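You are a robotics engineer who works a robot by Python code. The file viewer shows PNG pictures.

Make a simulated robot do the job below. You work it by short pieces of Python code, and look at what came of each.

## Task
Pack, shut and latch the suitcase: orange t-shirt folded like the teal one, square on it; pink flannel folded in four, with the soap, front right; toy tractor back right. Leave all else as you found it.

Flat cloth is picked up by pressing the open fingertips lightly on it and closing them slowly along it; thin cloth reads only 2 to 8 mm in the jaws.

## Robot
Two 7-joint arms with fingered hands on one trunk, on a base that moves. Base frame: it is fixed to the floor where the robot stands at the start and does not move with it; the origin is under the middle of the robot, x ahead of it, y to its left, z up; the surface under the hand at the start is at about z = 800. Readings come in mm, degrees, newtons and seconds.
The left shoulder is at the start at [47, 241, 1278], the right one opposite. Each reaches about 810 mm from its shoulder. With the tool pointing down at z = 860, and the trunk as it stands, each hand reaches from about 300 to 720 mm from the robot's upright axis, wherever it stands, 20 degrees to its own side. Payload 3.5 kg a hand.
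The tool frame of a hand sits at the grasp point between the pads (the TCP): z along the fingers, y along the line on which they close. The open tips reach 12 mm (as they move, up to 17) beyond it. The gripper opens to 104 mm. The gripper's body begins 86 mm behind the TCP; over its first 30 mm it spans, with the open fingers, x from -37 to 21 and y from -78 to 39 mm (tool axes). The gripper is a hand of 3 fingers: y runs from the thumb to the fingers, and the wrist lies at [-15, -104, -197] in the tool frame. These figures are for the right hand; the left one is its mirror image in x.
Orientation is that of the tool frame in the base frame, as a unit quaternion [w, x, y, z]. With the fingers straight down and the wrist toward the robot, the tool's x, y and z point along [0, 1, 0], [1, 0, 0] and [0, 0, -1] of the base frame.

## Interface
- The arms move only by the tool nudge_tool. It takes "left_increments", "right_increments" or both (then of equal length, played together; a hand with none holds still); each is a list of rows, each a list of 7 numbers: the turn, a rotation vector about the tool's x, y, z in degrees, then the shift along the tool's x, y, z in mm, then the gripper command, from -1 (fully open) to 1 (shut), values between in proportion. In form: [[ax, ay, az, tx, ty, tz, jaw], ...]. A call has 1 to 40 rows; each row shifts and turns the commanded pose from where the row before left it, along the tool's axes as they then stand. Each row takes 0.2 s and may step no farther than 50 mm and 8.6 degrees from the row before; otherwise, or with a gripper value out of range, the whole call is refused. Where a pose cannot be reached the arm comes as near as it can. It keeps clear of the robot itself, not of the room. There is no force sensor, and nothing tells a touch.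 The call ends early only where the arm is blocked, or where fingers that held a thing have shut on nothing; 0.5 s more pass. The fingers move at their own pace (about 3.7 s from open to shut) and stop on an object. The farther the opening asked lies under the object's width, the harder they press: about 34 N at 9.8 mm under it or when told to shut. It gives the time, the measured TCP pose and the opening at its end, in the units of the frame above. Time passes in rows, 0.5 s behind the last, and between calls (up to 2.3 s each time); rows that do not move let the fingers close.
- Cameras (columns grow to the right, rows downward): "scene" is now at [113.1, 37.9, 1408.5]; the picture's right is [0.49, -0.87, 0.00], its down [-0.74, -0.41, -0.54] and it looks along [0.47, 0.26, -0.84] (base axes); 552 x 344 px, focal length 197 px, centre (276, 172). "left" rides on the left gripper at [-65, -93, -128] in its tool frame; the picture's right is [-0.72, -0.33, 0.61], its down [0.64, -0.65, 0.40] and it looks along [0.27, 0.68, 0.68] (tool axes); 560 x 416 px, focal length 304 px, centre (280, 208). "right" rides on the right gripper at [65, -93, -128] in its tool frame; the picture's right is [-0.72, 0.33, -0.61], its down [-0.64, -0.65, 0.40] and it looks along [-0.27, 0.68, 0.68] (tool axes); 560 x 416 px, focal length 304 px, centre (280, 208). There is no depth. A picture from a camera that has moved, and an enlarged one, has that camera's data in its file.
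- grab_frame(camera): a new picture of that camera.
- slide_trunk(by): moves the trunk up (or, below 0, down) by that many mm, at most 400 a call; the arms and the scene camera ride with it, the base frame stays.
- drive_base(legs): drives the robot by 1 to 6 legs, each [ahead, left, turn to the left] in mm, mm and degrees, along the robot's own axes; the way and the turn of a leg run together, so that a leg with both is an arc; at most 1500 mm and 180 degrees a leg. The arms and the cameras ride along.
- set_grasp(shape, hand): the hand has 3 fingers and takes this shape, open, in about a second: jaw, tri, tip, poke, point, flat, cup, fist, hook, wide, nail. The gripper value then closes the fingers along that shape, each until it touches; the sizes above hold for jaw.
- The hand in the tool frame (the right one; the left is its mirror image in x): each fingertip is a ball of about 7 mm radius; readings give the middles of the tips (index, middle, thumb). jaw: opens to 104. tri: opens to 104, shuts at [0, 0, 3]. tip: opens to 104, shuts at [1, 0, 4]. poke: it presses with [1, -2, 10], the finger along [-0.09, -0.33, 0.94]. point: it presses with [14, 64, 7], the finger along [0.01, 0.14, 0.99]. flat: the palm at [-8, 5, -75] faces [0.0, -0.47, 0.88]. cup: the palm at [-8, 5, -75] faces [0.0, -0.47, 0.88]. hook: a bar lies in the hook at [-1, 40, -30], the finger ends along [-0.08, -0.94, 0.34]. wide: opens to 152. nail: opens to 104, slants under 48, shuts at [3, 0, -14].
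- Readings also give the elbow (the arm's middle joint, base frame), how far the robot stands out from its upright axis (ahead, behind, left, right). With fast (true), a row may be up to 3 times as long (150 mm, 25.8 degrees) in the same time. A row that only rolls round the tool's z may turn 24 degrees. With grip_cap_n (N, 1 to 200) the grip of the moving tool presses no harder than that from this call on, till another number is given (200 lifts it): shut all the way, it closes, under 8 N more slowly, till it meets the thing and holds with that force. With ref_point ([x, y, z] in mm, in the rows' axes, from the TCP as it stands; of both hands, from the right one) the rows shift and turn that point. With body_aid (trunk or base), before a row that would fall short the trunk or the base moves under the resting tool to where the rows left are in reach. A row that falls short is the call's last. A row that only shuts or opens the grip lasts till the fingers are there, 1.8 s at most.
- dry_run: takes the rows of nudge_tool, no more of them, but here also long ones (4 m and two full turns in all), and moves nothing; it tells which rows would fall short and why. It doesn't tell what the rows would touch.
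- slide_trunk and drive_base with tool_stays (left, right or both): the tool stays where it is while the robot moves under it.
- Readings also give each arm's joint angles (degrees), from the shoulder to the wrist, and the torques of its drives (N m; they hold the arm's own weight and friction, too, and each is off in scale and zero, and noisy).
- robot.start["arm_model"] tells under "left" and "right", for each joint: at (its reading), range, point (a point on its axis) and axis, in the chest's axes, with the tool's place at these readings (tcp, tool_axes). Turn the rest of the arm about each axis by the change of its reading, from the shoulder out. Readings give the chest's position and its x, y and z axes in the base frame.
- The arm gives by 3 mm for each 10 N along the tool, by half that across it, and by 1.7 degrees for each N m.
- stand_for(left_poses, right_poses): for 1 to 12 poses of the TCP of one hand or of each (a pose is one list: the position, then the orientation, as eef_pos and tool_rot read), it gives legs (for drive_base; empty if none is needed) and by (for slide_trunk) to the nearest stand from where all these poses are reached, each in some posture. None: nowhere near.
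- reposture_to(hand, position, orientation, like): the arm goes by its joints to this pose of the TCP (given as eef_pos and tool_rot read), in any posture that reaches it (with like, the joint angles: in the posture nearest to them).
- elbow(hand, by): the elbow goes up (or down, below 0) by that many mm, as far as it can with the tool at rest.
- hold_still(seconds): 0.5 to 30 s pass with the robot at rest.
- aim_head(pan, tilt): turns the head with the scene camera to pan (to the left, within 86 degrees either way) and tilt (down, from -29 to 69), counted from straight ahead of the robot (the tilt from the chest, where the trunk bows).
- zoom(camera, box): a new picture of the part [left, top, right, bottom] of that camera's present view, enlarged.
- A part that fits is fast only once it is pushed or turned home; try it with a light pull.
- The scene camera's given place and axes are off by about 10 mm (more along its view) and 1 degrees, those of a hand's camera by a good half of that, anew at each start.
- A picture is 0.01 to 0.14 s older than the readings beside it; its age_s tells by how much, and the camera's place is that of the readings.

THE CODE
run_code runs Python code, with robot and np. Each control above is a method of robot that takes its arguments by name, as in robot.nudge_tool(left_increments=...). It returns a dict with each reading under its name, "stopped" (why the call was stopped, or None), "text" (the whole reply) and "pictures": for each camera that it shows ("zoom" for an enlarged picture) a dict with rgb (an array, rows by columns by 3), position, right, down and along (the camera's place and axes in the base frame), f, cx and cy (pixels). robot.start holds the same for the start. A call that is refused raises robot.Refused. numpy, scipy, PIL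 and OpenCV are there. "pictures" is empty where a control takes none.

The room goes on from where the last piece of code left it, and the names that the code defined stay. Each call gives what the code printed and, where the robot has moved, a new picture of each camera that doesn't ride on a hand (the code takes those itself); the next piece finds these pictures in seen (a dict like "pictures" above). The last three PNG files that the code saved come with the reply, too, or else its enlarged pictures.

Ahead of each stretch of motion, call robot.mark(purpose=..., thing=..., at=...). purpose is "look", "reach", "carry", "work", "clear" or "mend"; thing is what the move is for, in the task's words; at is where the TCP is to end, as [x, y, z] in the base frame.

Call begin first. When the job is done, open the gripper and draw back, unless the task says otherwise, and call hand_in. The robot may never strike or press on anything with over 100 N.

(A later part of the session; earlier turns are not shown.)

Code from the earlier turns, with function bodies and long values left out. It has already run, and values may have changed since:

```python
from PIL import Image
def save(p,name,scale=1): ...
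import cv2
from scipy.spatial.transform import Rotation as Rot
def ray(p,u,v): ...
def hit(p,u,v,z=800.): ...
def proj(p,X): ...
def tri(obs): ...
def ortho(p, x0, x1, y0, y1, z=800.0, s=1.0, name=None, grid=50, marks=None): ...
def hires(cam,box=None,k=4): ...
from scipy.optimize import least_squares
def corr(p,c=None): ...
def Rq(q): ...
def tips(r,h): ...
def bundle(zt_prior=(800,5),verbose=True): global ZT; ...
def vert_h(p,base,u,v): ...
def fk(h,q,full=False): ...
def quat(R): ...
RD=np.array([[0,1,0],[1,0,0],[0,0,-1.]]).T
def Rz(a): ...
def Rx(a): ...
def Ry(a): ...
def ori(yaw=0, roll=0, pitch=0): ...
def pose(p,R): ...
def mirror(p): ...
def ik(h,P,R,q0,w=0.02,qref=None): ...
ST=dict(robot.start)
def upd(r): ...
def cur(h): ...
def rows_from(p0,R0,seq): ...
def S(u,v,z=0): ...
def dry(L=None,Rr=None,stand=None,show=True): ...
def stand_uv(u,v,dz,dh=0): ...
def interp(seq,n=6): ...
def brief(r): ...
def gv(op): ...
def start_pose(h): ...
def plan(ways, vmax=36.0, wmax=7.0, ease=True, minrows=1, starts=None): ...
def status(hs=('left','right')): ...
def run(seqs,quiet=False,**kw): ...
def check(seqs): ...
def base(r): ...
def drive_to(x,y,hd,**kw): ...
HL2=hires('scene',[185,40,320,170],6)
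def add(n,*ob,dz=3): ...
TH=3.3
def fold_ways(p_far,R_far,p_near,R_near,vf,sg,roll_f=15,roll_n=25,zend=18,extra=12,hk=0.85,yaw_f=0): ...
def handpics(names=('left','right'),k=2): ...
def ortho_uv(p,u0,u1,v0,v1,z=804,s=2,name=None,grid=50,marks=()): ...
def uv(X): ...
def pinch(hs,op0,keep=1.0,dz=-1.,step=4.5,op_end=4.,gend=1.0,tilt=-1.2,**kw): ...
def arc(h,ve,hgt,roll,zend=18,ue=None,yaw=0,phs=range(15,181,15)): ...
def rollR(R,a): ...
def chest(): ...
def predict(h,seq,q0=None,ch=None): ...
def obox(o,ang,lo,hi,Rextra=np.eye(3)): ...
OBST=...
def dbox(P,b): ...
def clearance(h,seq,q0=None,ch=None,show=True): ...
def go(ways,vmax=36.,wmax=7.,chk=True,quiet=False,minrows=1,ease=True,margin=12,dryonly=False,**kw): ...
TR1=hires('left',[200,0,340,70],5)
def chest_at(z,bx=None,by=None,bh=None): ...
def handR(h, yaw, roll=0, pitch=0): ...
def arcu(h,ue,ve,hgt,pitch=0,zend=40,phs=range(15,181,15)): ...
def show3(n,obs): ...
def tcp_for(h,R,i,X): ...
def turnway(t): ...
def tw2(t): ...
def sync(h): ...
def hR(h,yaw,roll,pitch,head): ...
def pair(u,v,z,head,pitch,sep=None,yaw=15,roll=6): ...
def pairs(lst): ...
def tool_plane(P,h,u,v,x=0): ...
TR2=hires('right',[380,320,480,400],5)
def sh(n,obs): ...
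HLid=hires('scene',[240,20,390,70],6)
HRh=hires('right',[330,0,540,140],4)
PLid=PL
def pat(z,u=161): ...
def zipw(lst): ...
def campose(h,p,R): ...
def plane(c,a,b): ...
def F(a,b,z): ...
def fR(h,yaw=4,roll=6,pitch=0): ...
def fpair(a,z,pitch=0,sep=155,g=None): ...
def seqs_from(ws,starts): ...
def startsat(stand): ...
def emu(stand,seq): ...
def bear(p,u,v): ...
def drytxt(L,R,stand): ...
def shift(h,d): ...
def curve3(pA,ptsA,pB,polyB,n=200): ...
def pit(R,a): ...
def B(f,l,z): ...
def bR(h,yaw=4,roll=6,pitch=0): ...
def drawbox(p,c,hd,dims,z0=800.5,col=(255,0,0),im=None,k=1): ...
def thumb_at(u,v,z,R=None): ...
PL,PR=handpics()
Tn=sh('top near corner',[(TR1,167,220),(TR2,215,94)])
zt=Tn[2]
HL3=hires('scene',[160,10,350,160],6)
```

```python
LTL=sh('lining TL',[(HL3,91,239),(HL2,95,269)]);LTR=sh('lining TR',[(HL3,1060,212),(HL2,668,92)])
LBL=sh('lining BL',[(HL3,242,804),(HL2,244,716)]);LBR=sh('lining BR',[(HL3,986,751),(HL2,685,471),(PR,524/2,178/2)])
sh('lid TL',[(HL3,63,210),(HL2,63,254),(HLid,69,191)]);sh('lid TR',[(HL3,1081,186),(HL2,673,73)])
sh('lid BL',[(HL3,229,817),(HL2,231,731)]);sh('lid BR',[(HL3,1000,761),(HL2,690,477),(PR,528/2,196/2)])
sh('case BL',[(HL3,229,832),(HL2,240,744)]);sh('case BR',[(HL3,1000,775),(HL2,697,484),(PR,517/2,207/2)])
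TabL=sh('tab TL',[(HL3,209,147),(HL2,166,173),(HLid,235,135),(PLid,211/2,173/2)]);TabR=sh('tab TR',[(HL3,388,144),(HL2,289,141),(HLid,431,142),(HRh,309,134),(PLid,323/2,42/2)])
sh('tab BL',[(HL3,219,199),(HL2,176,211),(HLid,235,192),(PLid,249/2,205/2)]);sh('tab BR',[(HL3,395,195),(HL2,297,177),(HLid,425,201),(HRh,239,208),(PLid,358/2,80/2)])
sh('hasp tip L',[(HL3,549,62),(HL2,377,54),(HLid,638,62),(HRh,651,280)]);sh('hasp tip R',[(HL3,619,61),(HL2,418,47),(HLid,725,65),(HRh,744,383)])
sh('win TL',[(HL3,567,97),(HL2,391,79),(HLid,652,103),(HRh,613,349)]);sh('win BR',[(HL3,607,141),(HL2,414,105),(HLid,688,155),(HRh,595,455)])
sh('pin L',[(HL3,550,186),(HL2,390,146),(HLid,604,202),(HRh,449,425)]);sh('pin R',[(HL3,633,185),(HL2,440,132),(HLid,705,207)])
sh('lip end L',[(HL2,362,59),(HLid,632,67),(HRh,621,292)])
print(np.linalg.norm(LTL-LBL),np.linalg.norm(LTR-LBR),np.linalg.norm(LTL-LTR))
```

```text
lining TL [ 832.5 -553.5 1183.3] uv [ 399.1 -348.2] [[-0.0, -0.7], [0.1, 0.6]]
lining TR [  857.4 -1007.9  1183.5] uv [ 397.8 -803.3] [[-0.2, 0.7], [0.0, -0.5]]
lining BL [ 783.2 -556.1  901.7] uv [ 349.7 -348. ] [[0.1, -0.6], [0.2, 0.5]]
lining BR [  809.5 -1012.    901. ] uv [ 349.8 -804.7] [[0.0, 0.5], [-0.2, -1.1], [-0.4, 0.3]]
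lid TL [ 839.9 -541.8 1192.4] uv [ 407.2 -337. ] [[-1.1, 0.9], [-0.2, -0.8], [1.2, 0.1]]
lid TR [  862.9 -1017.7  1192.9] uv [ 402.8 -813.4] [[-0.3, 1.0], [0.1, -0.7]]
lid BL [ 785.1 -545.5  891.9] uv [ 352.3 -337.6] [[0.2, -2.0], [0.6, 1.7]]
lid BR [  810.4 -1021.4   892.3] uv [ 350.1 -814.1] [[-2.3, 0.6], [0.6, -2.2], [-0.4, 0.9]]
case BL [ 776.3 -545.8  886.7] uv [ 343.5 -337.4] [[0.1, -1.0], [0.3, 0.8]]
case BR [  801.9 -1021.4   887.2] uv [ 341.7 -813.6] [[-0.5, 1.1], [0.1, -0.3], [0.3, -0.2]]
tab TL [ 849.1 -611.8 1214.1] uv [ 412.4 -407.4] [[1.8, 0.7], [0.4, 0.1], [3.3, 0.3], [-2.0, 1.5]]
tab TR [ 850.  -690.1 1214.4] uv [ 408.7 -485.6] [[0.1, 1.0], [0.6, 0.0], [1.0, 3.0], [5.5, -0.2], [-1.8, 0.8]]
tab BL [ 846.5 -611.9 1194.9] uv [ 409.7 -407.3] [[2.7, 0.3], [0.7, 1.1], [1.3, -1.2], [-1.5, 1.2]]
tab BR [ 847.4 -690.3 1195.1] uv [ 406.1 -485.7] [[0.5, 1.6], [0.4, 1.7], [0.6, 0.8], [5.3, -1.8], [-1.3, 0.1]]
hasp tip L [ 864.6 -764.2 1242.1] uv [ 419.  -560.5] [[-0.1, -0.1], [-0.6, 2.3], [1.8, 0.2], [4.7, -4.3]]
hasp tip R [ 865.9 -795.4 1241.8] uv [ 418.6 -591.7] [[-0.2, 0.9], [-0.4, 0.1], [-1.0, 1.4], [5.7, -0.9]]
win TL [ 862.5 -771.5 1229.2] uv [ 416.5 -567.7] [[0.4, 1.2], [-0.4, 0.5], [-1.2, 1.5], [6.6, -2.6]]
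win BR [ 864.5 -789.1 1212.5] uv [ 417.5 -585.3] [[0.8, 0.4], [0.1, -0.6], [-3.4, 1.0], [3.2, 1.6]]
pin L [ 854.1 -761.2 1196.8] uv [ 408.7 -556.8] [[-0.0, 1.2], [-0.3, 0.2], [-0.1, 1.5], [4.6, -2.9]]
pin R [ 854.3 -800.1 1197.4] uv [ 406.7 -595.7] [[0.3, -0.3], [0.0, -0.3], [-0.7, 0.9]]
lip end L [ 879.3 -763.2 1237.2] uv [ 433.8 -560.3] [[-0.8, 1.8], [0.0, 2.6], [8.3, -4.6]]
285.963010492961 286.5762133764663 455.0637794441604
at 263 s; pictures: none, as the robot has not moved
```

```python
def lidbox(ang=99.7):
    # hinge at u=349,z=887; lid closed spans u -312.5..-5, z -1.5..9 from the hinge
    o=S(349,0,87);R=Rz(TH)@Ry(ang);lo=np.array([-312.5,-815,-1.5]);hi=np.array([-4.5,-336.5,9.]);return (o+R@((lo+hi)/2),R,(hi-lo)/2)
OBST['lid']=lidbox();print(OBST['lid'][0],uv(OBST['lid'][0]))
def handpts(h,op):
    sx=1 if h=='right' else -1;t=op/104.;P=[]
    def cap(a,b,r0,r1,n=5):
        for k in np.linspace(0,1,n): P.append((*(np.array(a,float)*(1-k)+np.array(b,float)*k),r0*(1-k)+r1*k))
    for x in(6*sx,-11*sx):
        tip=(x,7+52*t,4);k1=(x,34+28*t,-27+3*t);k2=(x,34,-66)
        cap(tip,k1,7.5,10);cap(k1,k2,10,11)
    tip=(0,-8-52*t,2);k1=(0,-40-15*t,-38-4*t);k2=(0,-38,-82)
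    cap(tip,k1,8,12);cap(k1,k2,13,17)
    for x in(-8*sx,2*sx): cap((x,22,-78),(x,-50,-120),20,22)
    cap((-8*sx,-60,-135),(-15*sx,-85,-168),38,42,3);cap((-15*sx,-104,-197),(-15*sx,-104,-197),50,50,1)
    cap((20*sx,-75,-140),(65*sx,-93,-128),10,10,4);cap((68*sx,-97,-132),(68*sx,-97,-132),21,21,1)
    return np.array(P)
def handclear(h,p,R,op,obs=('lid','case')):
    Hp=handpts(h,op);X=p+Hp[:,:3]@R.T
    return {o:round(float((dbox(X,OBST[o])-Hp[:,3]).min()),1) for o in obs}
def quat(R):
    q=Rot.from_matrix(R).as_quat();return [float(q[3]),*map(float,q[:3])]
def gR(h,head,pitch,roll):
    # heading of tool y from +u; pitch about tool x; roll: wrist outward, about the closing line
    sg=1 if h=='right' else -1
    return Rz(TH+head)@Rx(sg*roll)@Ry(-pitch)@RD
for name,P_ in(('cab',S(425,-458,48)),('hood',S(456,-441,24))):
  for head in(-62,-75,-90):
    for pitch,roll in((0,0),(15,0),(25,0),(0,20),(15,20),(15,30),(25,20)):
        R=gR('left',head,pitch,roll);print(name,head,pitch,roll,handclear('left',P_,R,60),'wrist',(P_+R@[15,-104,-197]).round())
for head,pitch,roll in((-80,15,20),(-70,15,30)):
    r=robot.stand_for(left_poses=[list(map(float,S(425,-458,48)))+quat(gR('left',head,pitch,roll))]);print(r['text'])
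```

```text
[ 825.91532517 -781.75539657 1042.60216468] [ 379.40195467 -575.75      ]
cab -62 0 0 {'lid': -45.8, 'case': 44.3} wrist [ 823. -565. 1045.]
cab -62 15 0 {'lid': -38.2, 'case': 39.0} wrist [ 799. -524. 1011.]
cab -62 25 0 {'lid': -35.5, 'case': 20.6} wrist [ 785. -502.  983.]
cab -62 0 20 {'lid': -18.0, 'case': 53.6} wrist [ 880. -530. 1028.]
cab -62 15 20 {'lid': -9.1, 'case': 48.0} wrist [ 846. -496.  996.]
cab -62 15 30 {'lid': -17.5, 'case': 49.8} wrist [ 867. -483.  982.]
cab -62 25 20 {'lid': -14.2, 'case': 39.2} wrist [ 824. -479.  969.]
cab -75 0 0 {'lid': -23.0, 'case': 54.5} wrist [ 846. -558. 1045.]
cab -75 15 0 {'lid': -14.7, 'case': 44.4} wrist [ 831. -513. 1011.]
cab -75 25 0 {'lid': -11.3, 'case': 20.6} wrist [ 823. -488.  983.]
cab -75 0 20 {'lid': -15.9, 'case': 61.5} wrist [ 909. -537. 1028.]
cab -75 15 20 {'lid': -23.7, 'case': 58.7} wrist [ 884. -496.  996.]
cab -75 15 30 {'lid': -9.1, 'case': 57.0} wrist [ 907. -488.  982.]
cab -75 25 20 {'lid': -11.6, 'case': 40.1} wrist [ 866. -474.  969.]
cab -90 0 0 {'lid': -14.7, 'case': 63.7} wrist [ 874. -557. 1045.]
cab -90 15 0 {'lid': -14.5, 'case': 45.8} wrist [ 871. -510. 1011.]
cab -90 25 0 {'lid': 1.2, 'case': 27.9} wrist [ 869. -483.  983.]
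cab -90 0 20 {'lid': 8.2, 'case': 65.5} wrist [ 940. -553. 1028.]
cab -90 15 20 {'lid': 3.7, 'case': 68.0} wrist [ 926. -506.  996.]
cab -90 15 30 {'lid': 23.7, 'case': 66.1} wrist [ 950. -505.  982.]
cab -90 25 20 {'lid': 8.6, 'case': 56.3} wrist [ 914. -481.  969.]
hood -62 0 0 {'lid': -12.3, 'case': 50.2} wrist [ 853. -546. 1021.]
hood -62 15 0 {'lid': -11.7, 'case': 20.4} wrist [ 829. -506.  987.]
hood -62 25 0 {'lid': -8.9, 'case': -3.4} wrist [ 815. -483.  959.]
hood -62 0 20 {'lid': 0.1, 'case': 78.2} wrist [ 910. -512. 1004.]
hood -62 15 20 {'lid': -18.3, 'case': 42.8} wrist [ 876. -477.  972.]
hood -62 15 30 {'lid': 0.1, 'case': 55.1} wrist [ 897. -464.  958.]
hood -62 25 20 {'lid': -16.0, 'case': 17.2} wrist [ 854. -460.  945.]
hood -75 0 0 {'lid': -25.6, 'case': 52.8} wrist [ 876. -539. 1021.]
hood -75 15 0 {'lid': -19.6, 'case': 22.2} wrist [ 861. -494.  987.]
hood -75 25 0 {'lid': -4.3, 'case': 4.9} wrist [ 853. -470.  959.]
hood -75 0 20 {'lid': 18.7, 'case': 88.7} wrist [ 939. -518. 1004.]
hood -75 15 20 {'lid': 8.2, 'case': 56.9} wrist [ 914. -477.  972.]
hood -75 15 30 {'lid': 28.5, 'case': 74.3} wrist [ 937. -469.  958.]
hood -75 25 20 {'lid': 10.1, 'case': 37.2} wrist [ 896. -455.  945.]
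hood -90 0 0 {'lid': -3.2, 'case': 62.0} wrist [ 904. -538. 1021.]
hood -90 15 0 {'lid': 11.6, 'case': 43.3} wrist [ 901. -491.  987.]
hood -90 25 0 {'lid': 26.5, 'case': 40.1} wrist [ 899. -465.  959.]
hood -90 0 20 {'lid': 42.8, 'case': 96.5} wrist [ 970. -534. 1004.]
hood -90 15 20 {'lid': 42.0, 'case': 82.6} wrist [ 956. -488.  972.]
hood -90 15 30 {'lid': 61.2, 'case': 97.1} wrist [ 980. -486.  958.]
hood -90 25 20 {'lid': 45.9, 'case': 70.4} wrist [ 944. -462.  945.]
legs: [[225.0, 75.0, 0.0], [0.0, 0.0, -60.0]]
by: 0.0
legs: [[225.0, 75.0, 0.0], [0.0, 0.0, -60.0]]
by: 0.0
at 263 s; pictures: scene
```

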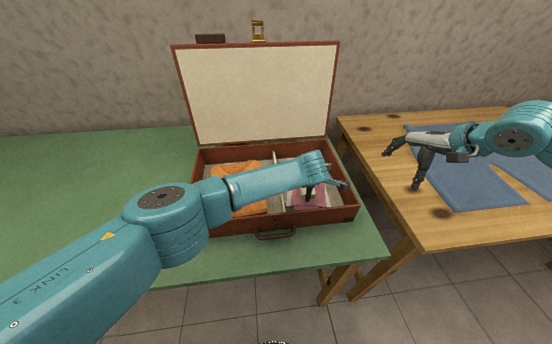

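```python
robot.mark(purpose='clear',thing='soap',at=list(map(float,B(400,450,985))))
p,R=start_pose('left')
run({'left':[(p+[0,0,1.5],R,gv(84)),(p+[0,0,2],R,gv(90)),(p+[0,0,2.5],R,gv(92)),(p+[0,0,10],R,gv(92)),(p+[0,0,28],R,gv(92))]},quiet=True)
go({'left':[(S(152,-690,110),R,gv(92)),(S(135,-620,165),handR('left',11,4,2),gv(92))]},vmax=30)
PL,PR=handpics()
HC=hires('scene',[250,130,390,250],6);save(HC,'a.png',1)
```

```text
dry: every row is in reach
left clear {'upper': (178, 'case', 0), 'fore': (129, 'case', 0), 'wrist': (77, 'case', 0), 'cam': (89, 'case', 0)} end q [ 90.   1. -83.  85.  44. -80.  74.] elbow [ 397. -531. 1134.] ikerr 0.0
rows 7 t 266.2
left [583.9, -839.0, 964.8] open 91.8 elbow [398.0, -530.0, 1140.0]  err [-0.6  1.  -0.2] 0.3deg 
   q [91.0, 1.4, -84.8, 85.2, 45.7, -79.5, 75.1] tq [13.58, -1.55, 6.16, 0.95, -0.42, 0.12, -0.09] 
   tips [[635.5, -851.4, 962.8], [638.3, -835.0, 961.8], [531.4, -832.2, 959.9]]
at 266 s; pictures: scene, left.png, right.png, a.png
```

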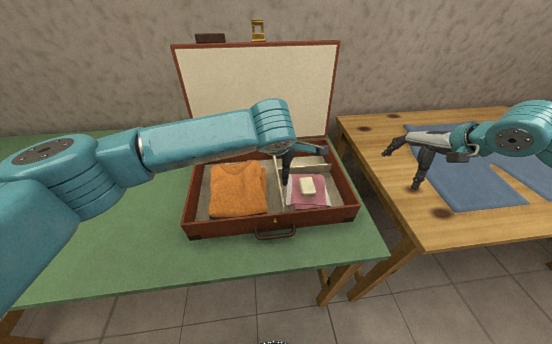

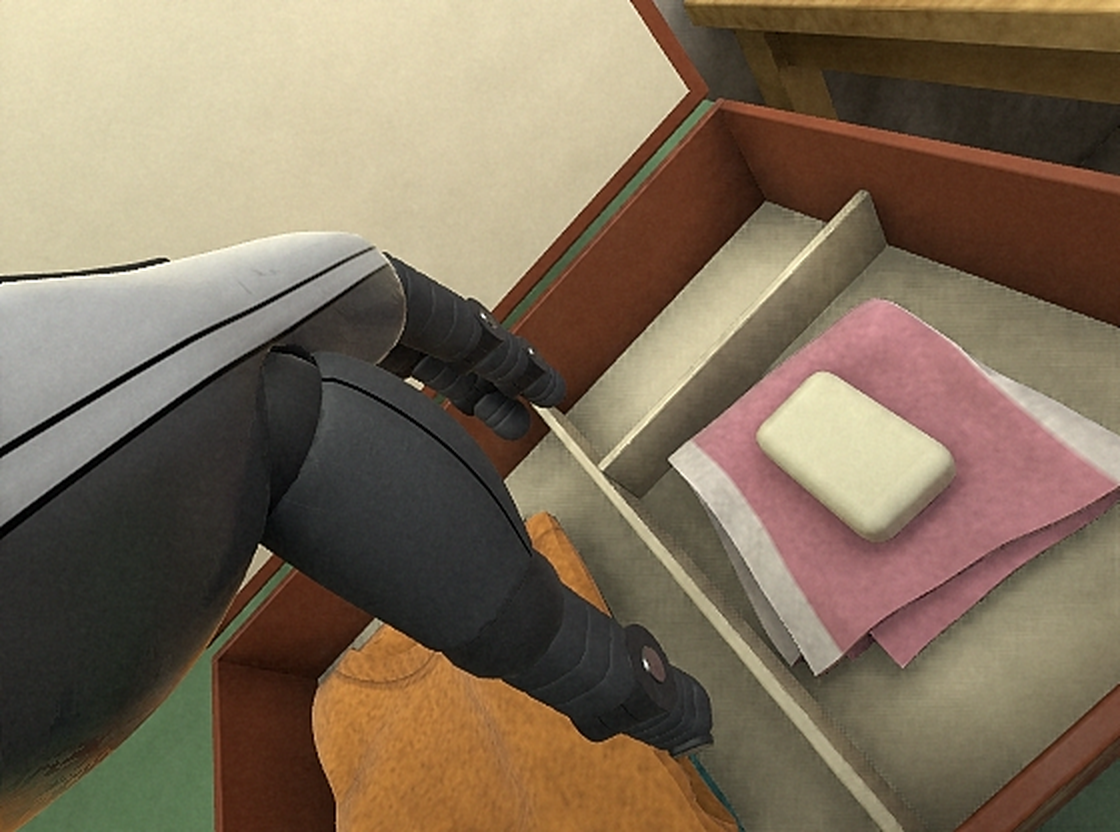

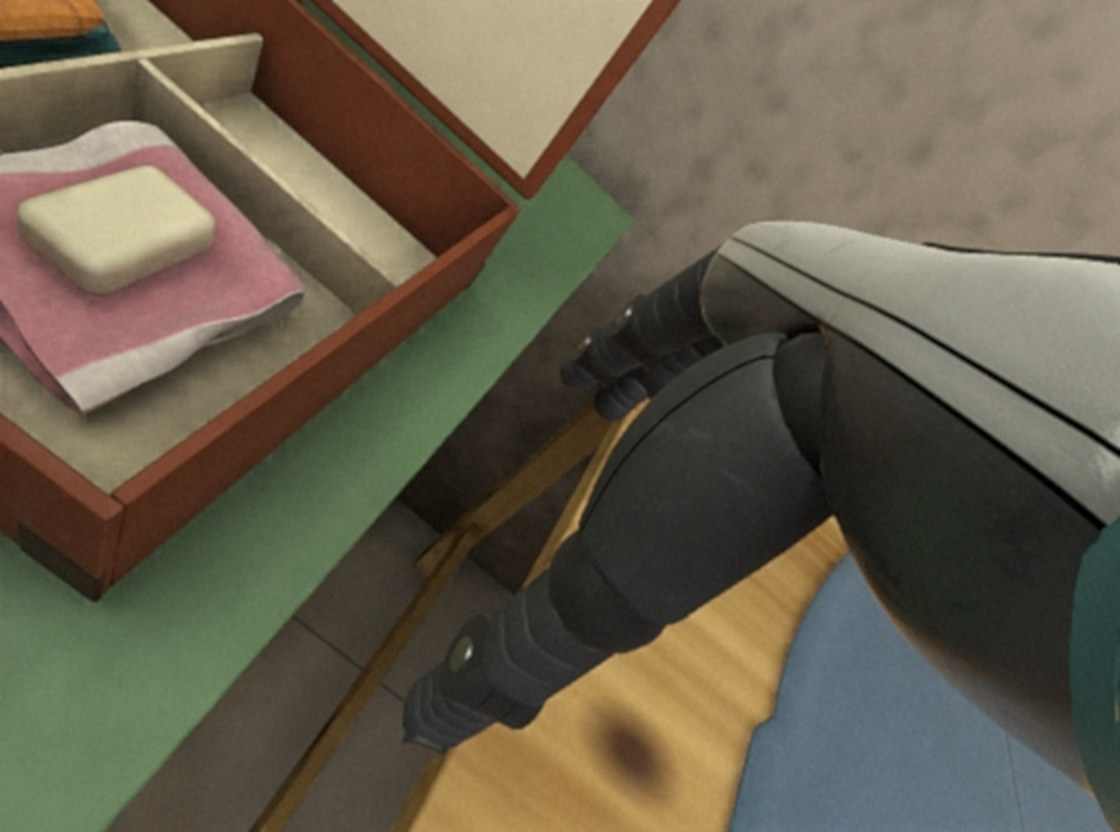

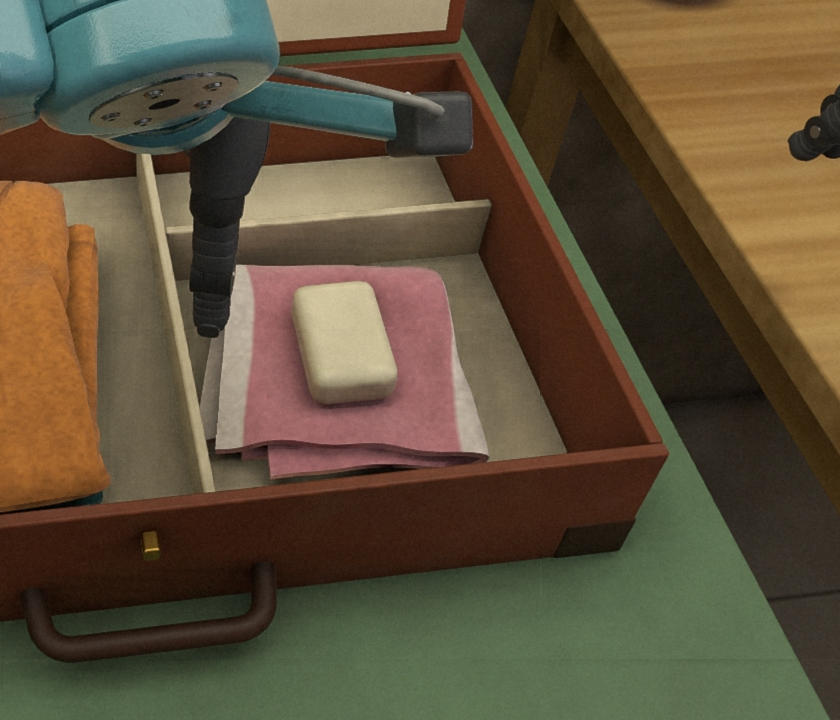

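```python
def atstand(stand,f,l,z): return np.array([stand[0],stand[1],stand[3]])+Rz(stand[2])@[f,l,0]+[0,0,z]
for stand in [(215,-400,-50,0),(215,-460,-45,0),(225,-440,-58,0),(190,-430,-50,-70)]:
    print('=====',stand)
    p0=atstand(stand,390,440,985);R0=hR('left',25,6,5,stand[2]-TH);print('view',uv(p0).round(),handclear('left',p0,R0,90))
    for nm,P_,R in(('cab',S(425,-458,48),gR('left',-88,15,26)),('hood',S(462,-438,24),gR('left',-80,18,12))):
        s=plan({'left':[(p0,R0,None),(P_+Rz(TH)@[0,130,70],R,None),(P_+[0,0,60],R,None),(P_,R,None)]},vmax=48,wmax=8.4,starts={'left':startsat(stand)['left']})['left']
        i0=int(np.argmin([np.linalg.norm(x[0]-p0) for x in s]))
        ch=chest_at(1181+stand[3],*stand[:3]);q=predict('left',s[:i0+1],ch=ch)[-1][0]
        print(nm,handclear('left',P_,R,60));clearance('left',s[i0:],q0=q,ch=ch);drytxt(s[:40],None,stand if stand[3]==0 else stand)
```

```text
===== (215, -400, -50, 0)
view [ 377. -209.] {'lid': 61.6, 'case': 123.5}
cab {'lid': 11.1, 'case': 65.6}
left clear {'upper': (161, 'lid', 8), 'fore': (54, 'lid', 6), 'wrist': (59, 'lid', 6), 'cam': (-6, 'lid', 6)} end q [ 77.  48. -91.  45. 156. -50. -61.] elbow [ 740. -333. 1094.] ikerr 0.0
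left hand would fall short: row 8, 9, 10, 11 (row 8: joint 4 at its end (1 is at the shoulder); short by 45.0 mm and 1.0 degrees; another posture of the arm reaches the last pose; with body_aid the robot looks for a place from which the rows are in reach)
hood {'lid': 13.3, 'case': 49.4}
left clear {'upper': (204, 'lid', 8), 'fore': (60, 'lid', 6), 'wrist': (56, 'lid', 6), 'cam': (-4, 'lid', 6)} end q [ 75.  56. -93.  60. 156. -27. -68.] elbow [ 741. -287. 1098.] ikerr 0.0
left hand would fall short: row 7, 8, 9, 10, 11 (row 7: joint 4 at its end (1 is at the shoulder); short by 13.0 mm and 0.0 degrees; another posture of the arm reaches the last pose; with body_aid the robot looks for a place from which the rows are in reach)
===== (215, -460, -45, 0)
view [ 376. -218.] {'lid': 54.1, 'case': 119.9}
cab {'lid': 11.1, 'case': 65.6}
left clear {'upper': (154, 'lid', 8), 'fore': (51, 'lid', 8), 'wrist': (59, 'lid', 6), 'cam': (-6, 'lid', 6)} end q [ 78.  49. -91.  48. 155. -53. -63.] elbow [ 732. -343. 1095.] ikerr 0.0
left hand would fall short: row 8, 9, 10 (row 8: joint 4 at its end (1 is at the shoulder); short by 24.0 mm and 0.0 degrees; another posture of the arm reaches the last pose; with body_aid the robot looks for a place from which the rows are in reach)
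hood {'lid': 13.3, 'case': 49.4}
left clear {'upper': (196, 'lid', 8), 'fore': (60, 'lid', 6), 'wrist': (56, 'lid', 6), 'cam': (-3, 'lid', 6)} end q [ 75.  57. -93.  62. 157. -30. -71.] elbow [ 729. -299. 1099.] ikerr 0.0
left hand would fall short: row 7, 8, 9, 10, 11 (row 7: joint 4 at its end (1 is at the shoulder); short by 12.0 mm and 0.0 degrees; another posture of the arm reaches the last pose; with body_aid the robot looks for a place from which the rows are in reach)
===== (225, -440, -58, 0)
view [ 372. -331.] {'lid': -21.7, 'case': 96.0}
cab {'lid': 11.1, 'case': 65.6}
left clear {'upper': (163, 'lid', 8), 'fore': (55, 'lid', 6), 'wrist': (19, 'lid', 0), 'cam': (-6, 'lid', 6)} end q [ 71.  71. -89.  66. 162. -44. -65.] elbow [ 763. -325. 1118.] ikerr 0.0
every row is in reach
hood {'lid': 13.3, 'case': 49.4}
left clear {'upper': (199, 'lid', 8), 'fore': (60, 'lid', 6), 'wrist': (18, 'lid', 0), 'cam': (-3, 'lid', 6)} end q [ 55.  77. -76.  76. 162. -24. -75.] elbow [ 753. -290. 1116.] ikerr 0.1
every row is in reach
===== (190, -430, -50, -70)
view [ 351. -238.] {'lid': 33.0, 'case': 49.4}
cab {'lid': 11.1, 'case': 65.6}
left clear {'upper': (173, 'lid', 8), 'fore': (54, 'lid', 6), 'wrist': (59, 'lid', 6), 'cam': (-6, 'lid', 6)} end q [ 88.  61. -90.  59. 150. -53. -52.] elbow [ 736. -320. 1062.] ikerr 0.0
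left hand would fall short: row 7, 8, 9, 10, 11 (row 7: joint 4 at its end (1 is at the shoulder); short by 21.0 mm and 0.0 degrees; another posture of the arm reaches the last pose; with body_aid the robot looks for a place from which the rows are in reach)
hood {'lid': 13.3, 'case': 49.4}
left clear {'upper': (205, 'table', 8), 'fore': (60, 'lid', 6), 'wrist': (57, 'lid', 6), 'cam': (-3, 'lid', 6)} end q [ 88.  68. -95.  72. 147. -31. -57.] elbow [ 730. -280. 1068.] ikerr 0.0
left hand would fall short: row 7, 8, 9, 10, 11, 12 (row 7: joint 4 at its end (1 is at the shoulder); short by 33.0 mm and 1.0 degrees; another posture of the arm reaches the last pose; with body_aid the robot looks for a place from which the rows are in reac
at 266 s; pictures: scene
```

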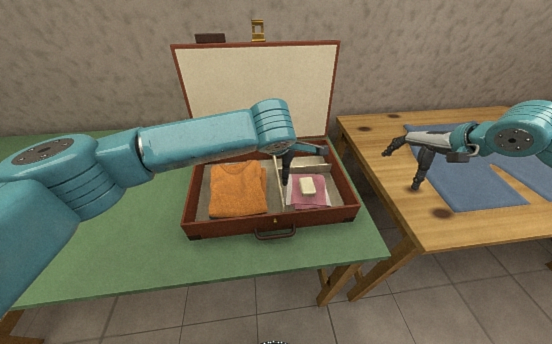

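```python
robot.mark(purpose='reach',thing='toy tractor',at=list(map(float,S(377,-209,185))))
Rv=bR('left',25,6,8)
ok=go({'left':[(B(470,150,985),bR('left',16,5,5),gv(80)),(B(390,440,985),Rv,gv(72))]},vmax=40)
if ok:
    drive_to(212,-398,-50);status()
    print(uv(ST['left_eef_pos']),handclear('left',*cur('left'),72))
    PL,=handpics(('left',))
```

```text
dry: every row is in reach
left clear {'upper': (208, 'case', 0), 'fore': (209, 'case', 0), 'wrist': (166, 'case', 0), 'cam': (181, 'case', 0)} end q [ 91. 108. -86. 118. 109. -44. -23.] elbow [  14. -237. 1187.] ikerr 0.0
rows 16 t 269.8
left [403.8, -306.6, 985.5] open 72.2 elbow [14.0, -238.0, 1194.0]  err [-0.1  1.4  0.5] 0.3deg 
   q [86.1, 108.0, -82.5, 117.5, 110.4, -42.9, -24.2] tq [2.47, 1.97, 6.21, 0.47, 0.29, 0.4, -0.01] 
   tips [[441.8, -328.0, 987.3], [447.5, -312.4, 986.8], [362.9, -290.3, 976.8]]
stopped None base [208.2, -398.3, -49.9] chest [242.9, -437.6, 1179.2] [0.6383, -0.7551, -0.1498] travel [-273.0, 481.0] out [560.0, 240.0, 600.0, 600.0]
left [799.2, -413.1, 985.6] open 72.2 elbow [625.0, -58.0, 1194.0]  
   q [86.0, 107.9, -82.4, 117.7, 110.1, -43.0, -23.8] tq [2.52, 2.68, 5.96, 0.61, 0.26, 0.57, 0.0] 
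   tips [[804.4, -456.4, 987.3], [820.4, -451.8, 986.7], [788.1, -370.4, 977.0]]
right [218.2, -1017.5, 974.5] open 98.5 elbow [-134.0, -829.0, 1172.0]  
   q [72.1, 88.4, -65.5, 116.1, 75.6, -49.8, 28.7] tq [10.08, 2.73, 7.73, -0.56, -0.11, 0.38, -0.02] 
   tips [[264.1, -1053.6, 975.1], [252.9, -1066.1, 973.6], [176.7, -976.5, 969.0]]
[ 373.95221759 -206.16805999] {'lid': 70.5, 'case': 130.6}
at 273 s; pictures: scene, left.png
```

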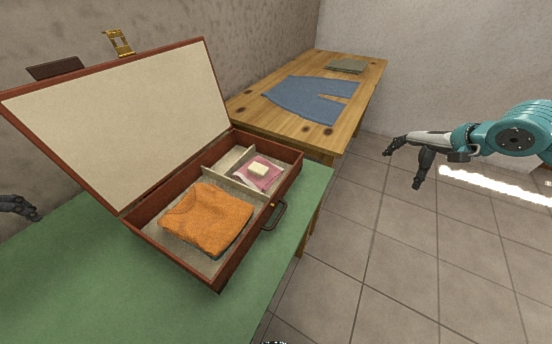

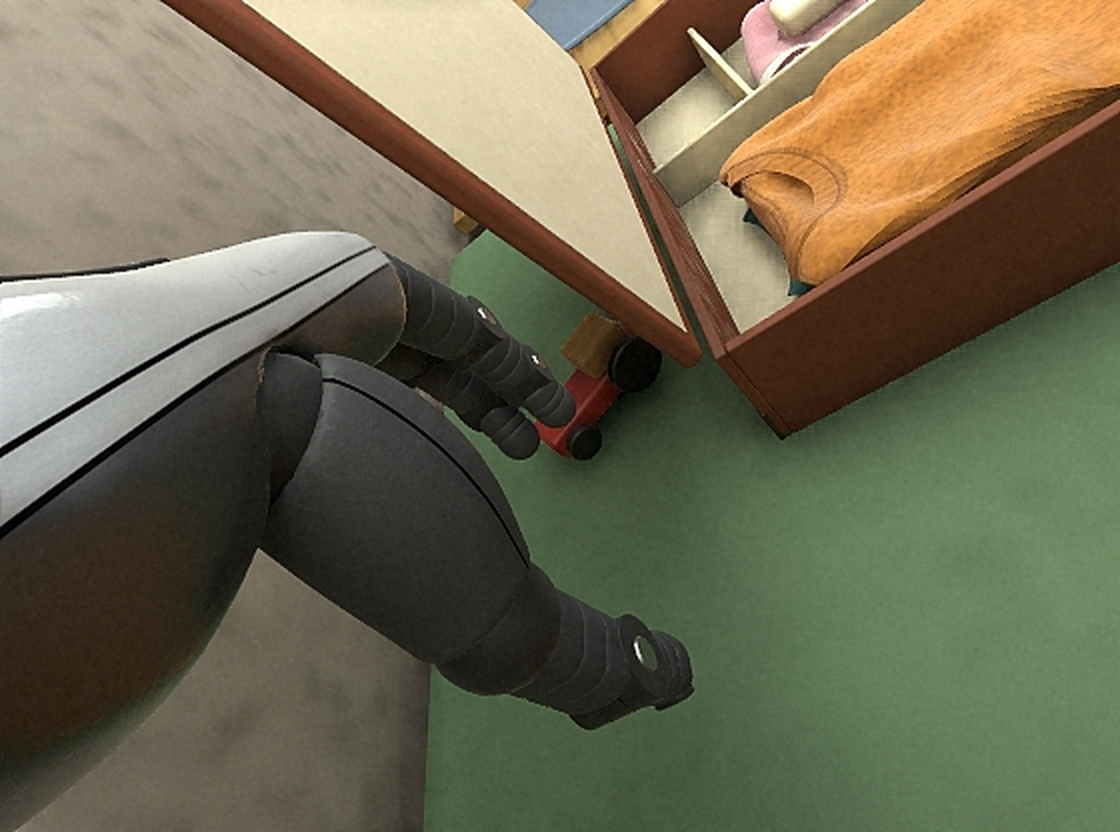

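```python
TR3=hires('left',[255,145,345,240],6);save(TR3,'a.png',1.6)
ZS=hires('left',[340,0,560,160],4);save(ZS,'b.png',1)
HS5=hires('scene',[120,150,300,290],6);save(HS5,'c.png',1)
```

```text
at 273 s; pictures: a.png, b.png, c.png
```

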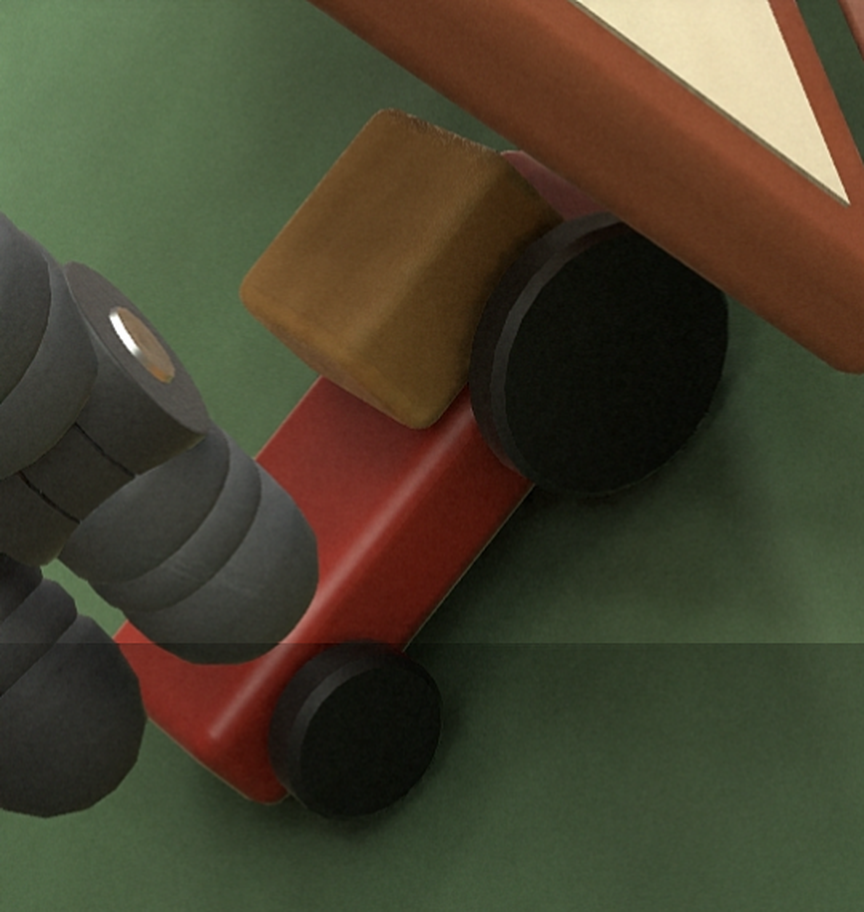

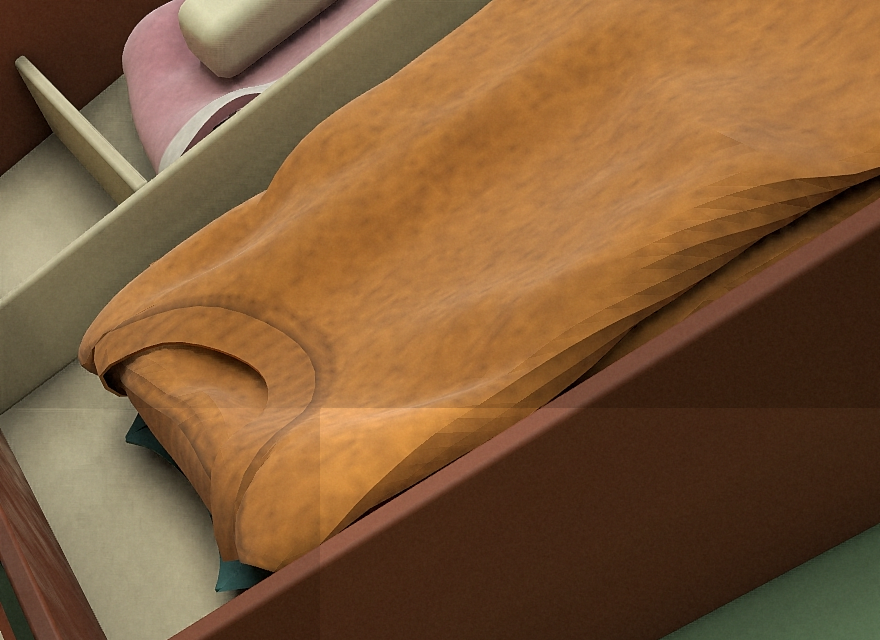

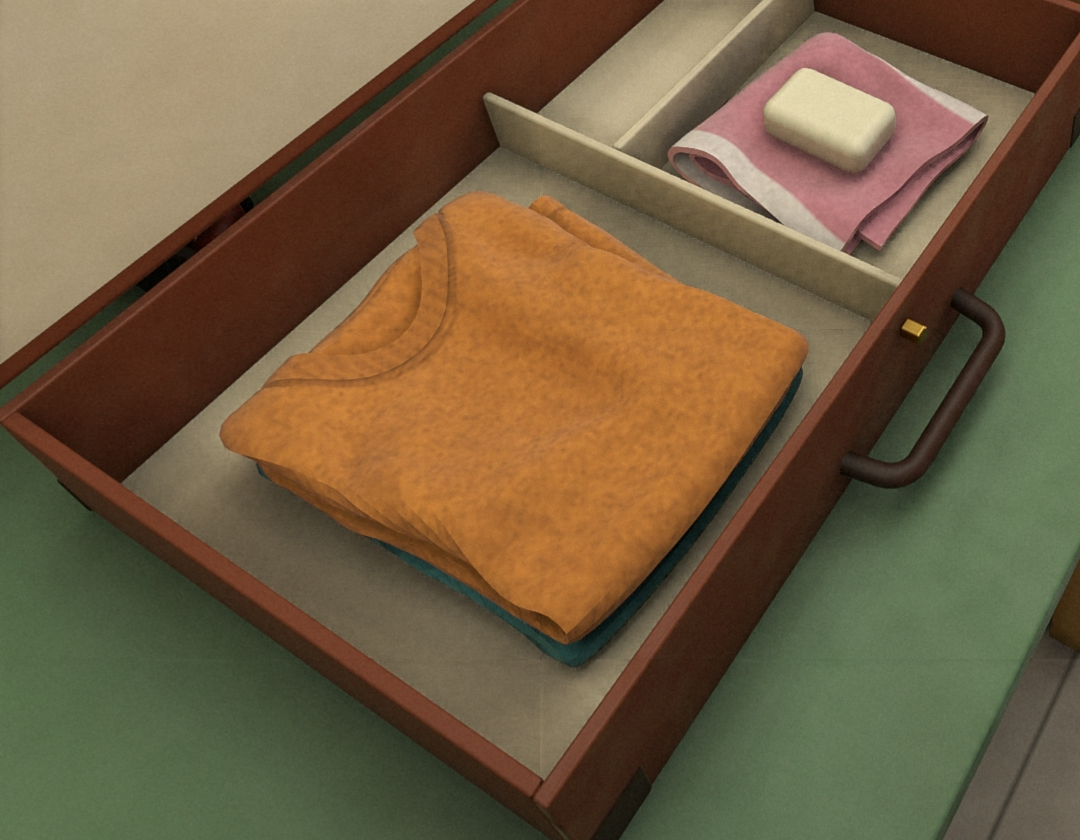

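```python
k=1.6
Tfw=sh('front wheel face',[(TR1,253,224),(TR2,163,142),(TR3,371/k,748/k)])
Tn=sh('top near corner',[(TR1,167,220),(TR2,215,94),(TR3,213/k,738/k)])
Tcb=sh('cab base front near',[(TR1,300,36),(TR3,425/k,428/k)])
def tr_model(x):
    # x: nose u,v, heading, L, W, zb, zt, cab s0,s1, cabW, cabz, fs, fr, rs, rr, wo
    nu,nv,hd,L,Wd,zb,zt,s0,s1,cw,cz,fs,fr,rs,rr,wo=x
    def T(s,w,z): return S(nu,nv,z)+Rz(TH+hd)@[-s,w,0]
    E=[]
    def box(a,b,w,z0,z1):
        V=[T(s,y,z) for z in(z0,z1) for s,y in((a,w),(b,w),(b,-w),(a,-w))]
        for i,j in[(0,1),(1,2),(2,3),(3,0),(4,5),(5,6),(6,7),(7,4),(0,4),(1,5),(2,6),(3,7)]: E.append((V[i],V[j]))
    box(0,L,Wd/2,zb,zt);box(s0,s1,cw/2,zt,cz)
    for s,r in((fs,fr),(rs,rr)):
        a=np.linspace(0,2*np.pi,25);C=[T(s+r*np.cos(t),wo,0.5+r+r*np.sin(t)) for t in a];E+=list(zip(C[:-1],C[1:]))
    return E,T
def draw_edges(p,E,k=1,col=(0,255,255)):
    im=cv2.resize(np.asarray(p['rgb']).astype(np.uint8),None,fx=k,fy=k,interpolation=cv2.INTER_CUBIC);im=(255*(im/255.)**0.7).astype(np.uint8)
    for a,b in E:
        U=proj(corr(p),np.array([a,b]))*k;cv2.line(im,tuple(U[0].round().astype(int)),tuple(U[1].round().astype(int)),col,1,cv2.LINE_AA)
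    return im
def res(x):
    E,T=tr_model(x);nu,nv,hd,L,Wd,zb,zt,s0,s1,cw,cz,fs,fr,rs,rr,wo=x;r=[]
    def o(p,u,v,X,w=1): r.extend((proj(corr(p),np.array([X]))[0]-[u,v])*w)
    X=T(fs,wo,.5+fr);o(TR1,253,224,X);o(TR2,163,142,X);o(TR3,371/k,748/k,X)
    X=T(1,Wd/2-1,zt-1);o(TR1,167,220,X);o(TR2,215,94,X);o(TR3,213/k,738/k,X)
    X=T(1,-Wd/2+1,zt-1);o(TR1,143,180,X);o(TR2,280,118,X)
    X=T(1,Wd/2-1,zb+1);o(TR1,203,261,X,.5);o(TR3,268/k,801/k,X,.5)
    o(TR3,616/k,360/k,T(rs,wo,.5+rr))
    X=T(s0+1,cw/2-1,zt+1);o(TR1,300,36,X);o(TR3,425/k,428/k,X)
    o(TR3,355/k,355/k,T(s0+1,cw/2-1,cz-1),.5);o(TR3,243/k,292/k,T(s0+1,-cw/2+1,cz-1));o(TR3,385/k,110/k,T(s1-1,-cw/2+1,cz-1));o(TR3,503/k,162/k,T(s1-1,cw/2-1,cz-1),.5)
    o(TR3,507/k,152/k,T(L-1,-Wd/2+1,zt-1),.5)
    def circ(p,pts,s,rad):
        a=np.linspace(0,2*np.pi,720);U=proj(corr(p),np.array([T(s+rad*np.cos(t),wo,.5+rad+rad*np.sin(t)) for t in a[::4]]))
        for q in pts: r.append(np.linalg.norm(U-q,axis=1).min())
    circ(TR3,np.array([(506,390),(545,280),(600,494),(700,430),(728,330),(535,470)])/k,rs,rr);circ(TR3,np.array([(301,760),(440,730),(355,820),(390,674)])/k,fs,fr)
    circ(TR1,np.array([(400,97),(480,30),(345,55)]),rs,rr)
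    return np.array(r)
x0=[496,-420,28,112,34,10,31,60,100,30,60,18,14,85,25,28]
so=least_squares(res,x0,loss='soft_l1',f_scale=3,diff_step=1e-3);TX=so.x
print(dict(zip('nu nv hd L W zb zt s0 s1 cw cz fs fr rs rr wo'.split(),TX.round(1))),np.abs(so.fun).mean())
E,TT=tr_model(TX)
Image.fromarray(draw_edges(TR3,E,1.6)).save('a.png');Image.fromarray(draw_edges(TR1,E,1.4)).save('b.png');Image.fromarray(draw_edges(TR2,E,1.4)).save('c.png')
```

```text
front wheel face [ 904.  -604.7  816.1] uv [ 467.6 -403.5] [[-4.0, 3.2], [2.1, 1.8], [4.9, -0.6]]
top near corner [ 923.9 -606.   831.4] uv [ 487.3 -405.9] [[-3.4, -3.1], [1.1, 4.9], [0.4, 7.8]]
cab base front near [ 877.4 -642.7  833.7] uv [ 438.8 -439.9] [[-0.6, 0.9], [0.6, -0.9]]
{'nu': np.float64(497.1), 'nv': np.float64(-420.7), 'hd': np.float64(30.6), 'L': np.float64(107.1), 'W': np.float64(37.4), 'zb': np.float64(14.6), 'zt': np.float64(32.8), 's0': np.float64(59.1), 's1': np.float64(97.4), 'cw': np.float64(33.5), 'cz': np.float64(56.9), 'fs': np.float64(16.1), 'fr': np.float64(12.6), 'rs': np.float64(85.7), 'rr': np.float64(20.9), 'wo': np.float64(25.4)} 2.1064033564031783
at 273 s; pictures: a.png, b.png, c.png
```

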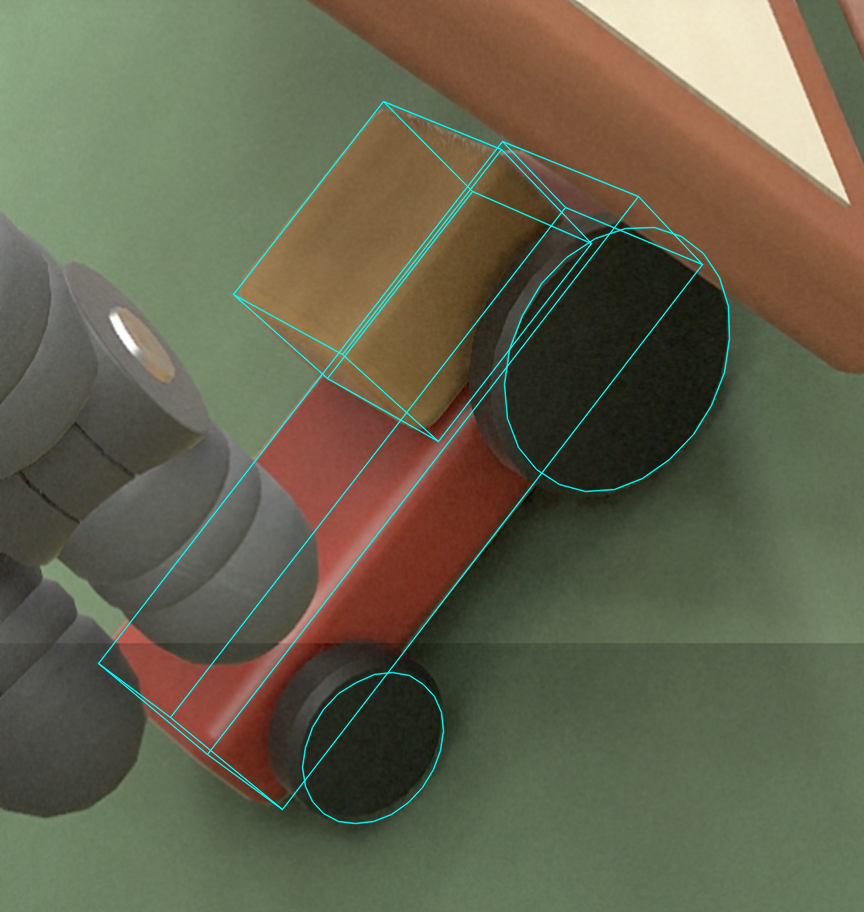

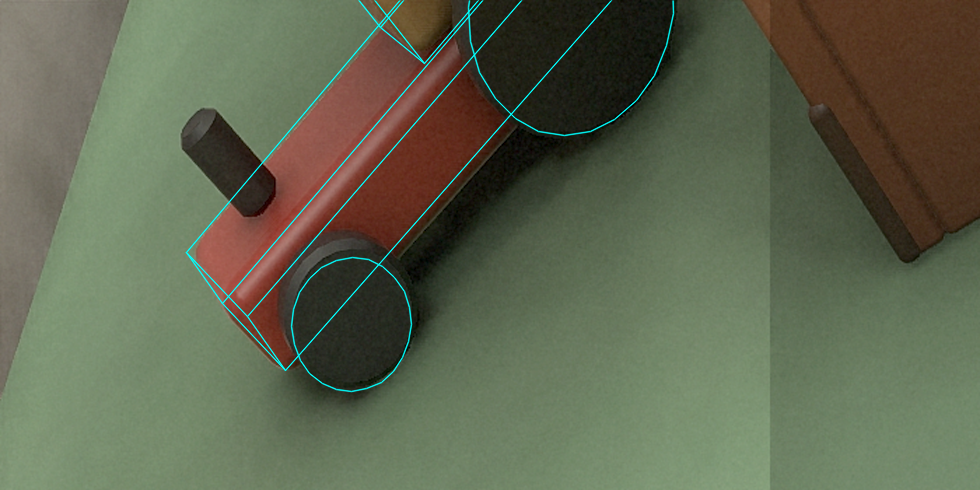

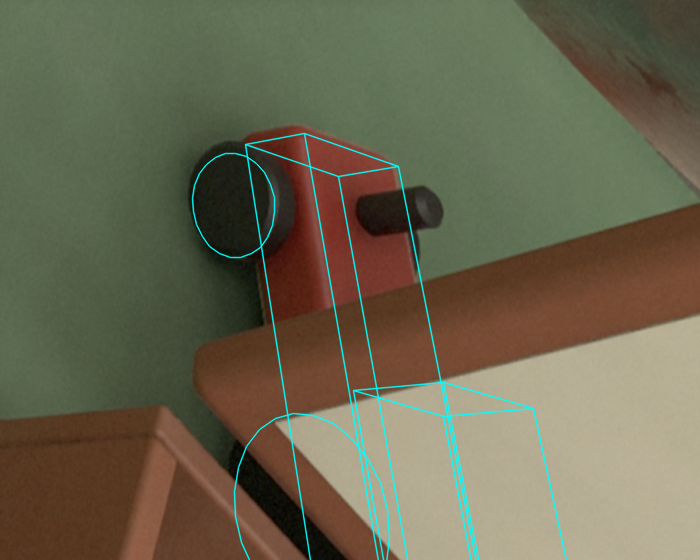

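```python
c_,Rc_=chest();shL=c_+Rc_@[20,240.5,0];print('shoulder',shL.round())
Pc=TT(76,0,51);print(uv(Pc),Pc)
out=[]
for head in(-60,-65,-70,-75,-80):
    for pitch in(-10,0,10,20,30):
        row=[]
        for roll in(20,30,40,50):
            R=gR('left',head,pitch,roll);w=Pc+R@[15,-104,-197]
            row.append('%5.0f/%3.0f'%(min(handclear('left',Pc,R,55).values()),np.linalg.norm(w-shL)))
        print(head,pitch,*row)
P,RR,pts,ax=fk('left',np.array([0,0,0,2,0,0,0.]),True);print(np.linalg.norm(pts[5]-pts[1]),np.linalg.norm(pts[6]-pts[5]),(RR.T@(pts[5]-P)).round(),(RR.T@(pts[6]-P)).round(),(RR.T@ax[6]).round(2))
```

```text
shoulder [ 439. -297. 1176.]
[ 431.67762243 -459.34479599] [ 871.40355799 -662.53401579  851.        ]
-60 -10   -17/551     7/570    32/591    56/613
-60 0   -21/521    -9/541    13/562    36/583
-60 10   -13/497   -25/515    -5/535    15/555
-60 20    -9/479   -12/495   -23/513    -4/530
-60 30   -11/468    -8/482   -12/496   -11/511
-65 -10   -12/560    13/582    39/605    63/628
-65 0   -24/532    -2/553    22/576    45/598
-65 10   -16/508   -16/529     5/550    26/571
-65 20   -15/491   -22/509   -12/527     8/546
-65 30    -9/480    -9/495   -12/511    -4/526
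-70 -10    -7/569    19/593    46/618    66/642
-70 0   -17/543     6/566    31/590    55/614
-70 10   -25/520    -7/542    15/565    36/587
-70 20   -15/503   -20/523    -0/543    20/562
-70 30    -8/493   -12/509    -6/526     6/542
-75 -10    -1/579    26/605    53/631    68/656
-75 0   -10/554    15/579    40/604    64/629
-75 10   -18/532     3/556    25/580    47/603
-75 20   -21/517    -8/537    11/558    31/579
-75 30    -9/507    -6/524     4/541    18/558
-80 -10     5/588    32/616    60/643    71/669
-80 0    -2/565    23/592    48/618    69/644
-80 10    -9/545    13/570    35/595    58/618
-80 20   -13/530     4/552    23/574    43/595
-80 30    -3/521     3/539    15/557    30/574
580.8696238763271 54.97635855529172 [  15. -104. -197.] [  15.  -71. -153.] [ 0.  -0.6 -0.8]
at 273 s; pictures: none, as the robot has not moved
```

```python
RG=gR('left',-66,4,43);PG=TT(71,0,49.5)
def tipsTT(P_,R,op):
    for n,t in(('index',(-6,7+op/2,4)),('middle',(11,7+op/2,4)),('thumb',(0,-8-op/2,3))):
        X=P_+R@np.array(t,float);d=Rz(-TH-TX[2])@(X-S(TX[0],TX[1],0));print(n,'s %.1f w %.1f z %.1f wheel dist %.1f'%(-d[0],d[1],d[2],np.hypot(-d[0]-TX[13],d[2]-21.4)))
tipsTT(PG,RG,33);tipsTT(PG,RG,56)
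for d in([0,0,0],[0,0,28],[0,30,32],[0,60,35],[0,100,40],[0,150,50]): print(d,handclear('left',PG+Rz(TH)@np.array(d,float),RG,56,('lid','case','table','wall')))
def family(h,P_,R,ch):
    c,Rc=ch;res=[]
    for q3 in(-120,-100,-80,-60,-40,-20,0,20):
        best=None
        for q5,q6,q7 in((120,-50,-50),(-60,50,130),(-60,50,-130)):
            q,e,a=ik(h,Rc.T@(P_-c),Rc.T@R,np.array([70,50,q3,45,q5,q6,q7.__float__()]),w=np.array([.001,.001,.3,.001,.001,.001,.001]))
            if e<1 and a<1:
                el=c+Rc@fk(h,q,True)[2][3];print('  ',q.round(),el.round());break
for stand in[(208.2,-398.3,-49.9),(218,-455,-50),(215,-425,-60)]:
    ch=chest_at(1179,*stand);print(stand,np.linalg.norm(PG+RG@[15,-104,-197]-(ch[0]+ch[1]@[20,240.5,0])));family('left',PG,RG,ch)
```

```text
index s 79.7 w -22.9 z 51.9 wheel dist 31.1
middle s 67.3 w -24.3 z 40.3 wheel dist 26.3
thumb s 71.4 w 24.4 z 46.1 wheel dist 28.5
index s 80.4 w -34.3 z 52.5 wheel dist 31.5
middle s 68.1 w -35.8 z 40.9 wheel dist 26.2
thumb s 70.6 w 35.9 z 45.5 wheel dist 28.4
[0, 0, 0] {'lid': 28.3, 'case': 65.6, 'table': 32.4, 'wall': 91.4}
[0, 0, 28] {'lid': 23.6, 'case': 65.6, 'table': 60.4, 'wall': 91.4}
[0, 30, 32] {'lid': 27.6, 'case': 65.6, 'table': 64.4, 'wall': 91.6}
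[0, 60, 35] {'lid': 45.9, 'case': 65.6, 'table': 67.4, 'wall': 91.8}
[0, 100, 40] {'lid': 52.8, 'case': 66.5, 'table': 72.4, 'wall': 92.1}
[0, 150, 50] {'lid': 75.8, 'case': 88.7, 'table': 82.4, 'wall': 92.4}
(208.2, -398.3, -49.9) 572.0021091895708
   [ 78.  44. -94.  34. 162. -54. -42.] [ 729. -351. 1087.]
   [ 78.  44. -94.  34. 162. -54. -42.] [ 729. -351. 1086.]
   [ 73.  44. -80.  34. 149. -56. -38.] [ 725. -349. 1075.]
   [ 67.  42. -60.  34. 131. -59. -34.] [ 720. -348. 1060.]
   [ 63.  39. -40.  34. 112. -64. -30.] [ 712. -352. 1045.]
   [ 59.  34. -20.  34.  94. -69. -29.] [ 704. -362. 1032.]
   [ 58.  29.  -0.  34.  75. -75. -30.] [ 694. -377. 1023.]
   [ 59.  23.  20.  34.  55. -81. -32.] [ 686. -396. 1020.]
(218, -455, -50) 546.945422870304
   [ 76.  58. -94.  52. 162. -49. -43.] [ 746. -338. 1100.]
   [ 76.  57. -94.  52. 162. -49. -43.] [ 745. -338. 1099.]
   [ 69.  57. -80.  52. 151. -51. -38.] [ 741. -333. 1085.]
   [ 60.  55. -60.  52. 136. -55. -32.] [ 733. -331. 1063.]
   [ 52.  51. -40.  52. 120. -60. -27.] [ 722. -334. 1040.]
   [ 46.  45. -20.  52. 103. -67. -24.] [ 709. -346. 1015.]
   [ 44.  36.  -0.  52.  84. -77. -23.] [ 694. -370.  992.]
   [ 46.  27.  20.  52.  64. -87. -26.] [ 680. -405.  979.]
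(215, -425, -60) 535.3566268264224
   [ 66.  70. -83.  58. 162. -47. -43.] [ 755. -332. 1106.]
   [ 65.  70. -83.  58. 162. -47. -43.] [ 754. -331. 1105.]
   [ 63.  70. -80.  58. 161. -47. -42.] [ 754. -330. 1103.]
   [ 51.  68. -60.  58. 148. -49. -36.] [ 748. -325. 1085.]
   [ 41.  65. -40.  58. 134. -53. -30.] [ 739. -322. 1063.]
   [ 33.  59. -20.  58. 118. -59. -25.] [ 727. -326. 1035.]
   [ 30.  49.  -0.  58.  99. -68. -21.] [ 710. -343. 1003.]
   [ 33.  38.  20.  58.  78. -81. -22.] [ 690. -378.  975.]
at 273 s; pictures: none, as the robot has not moved
```

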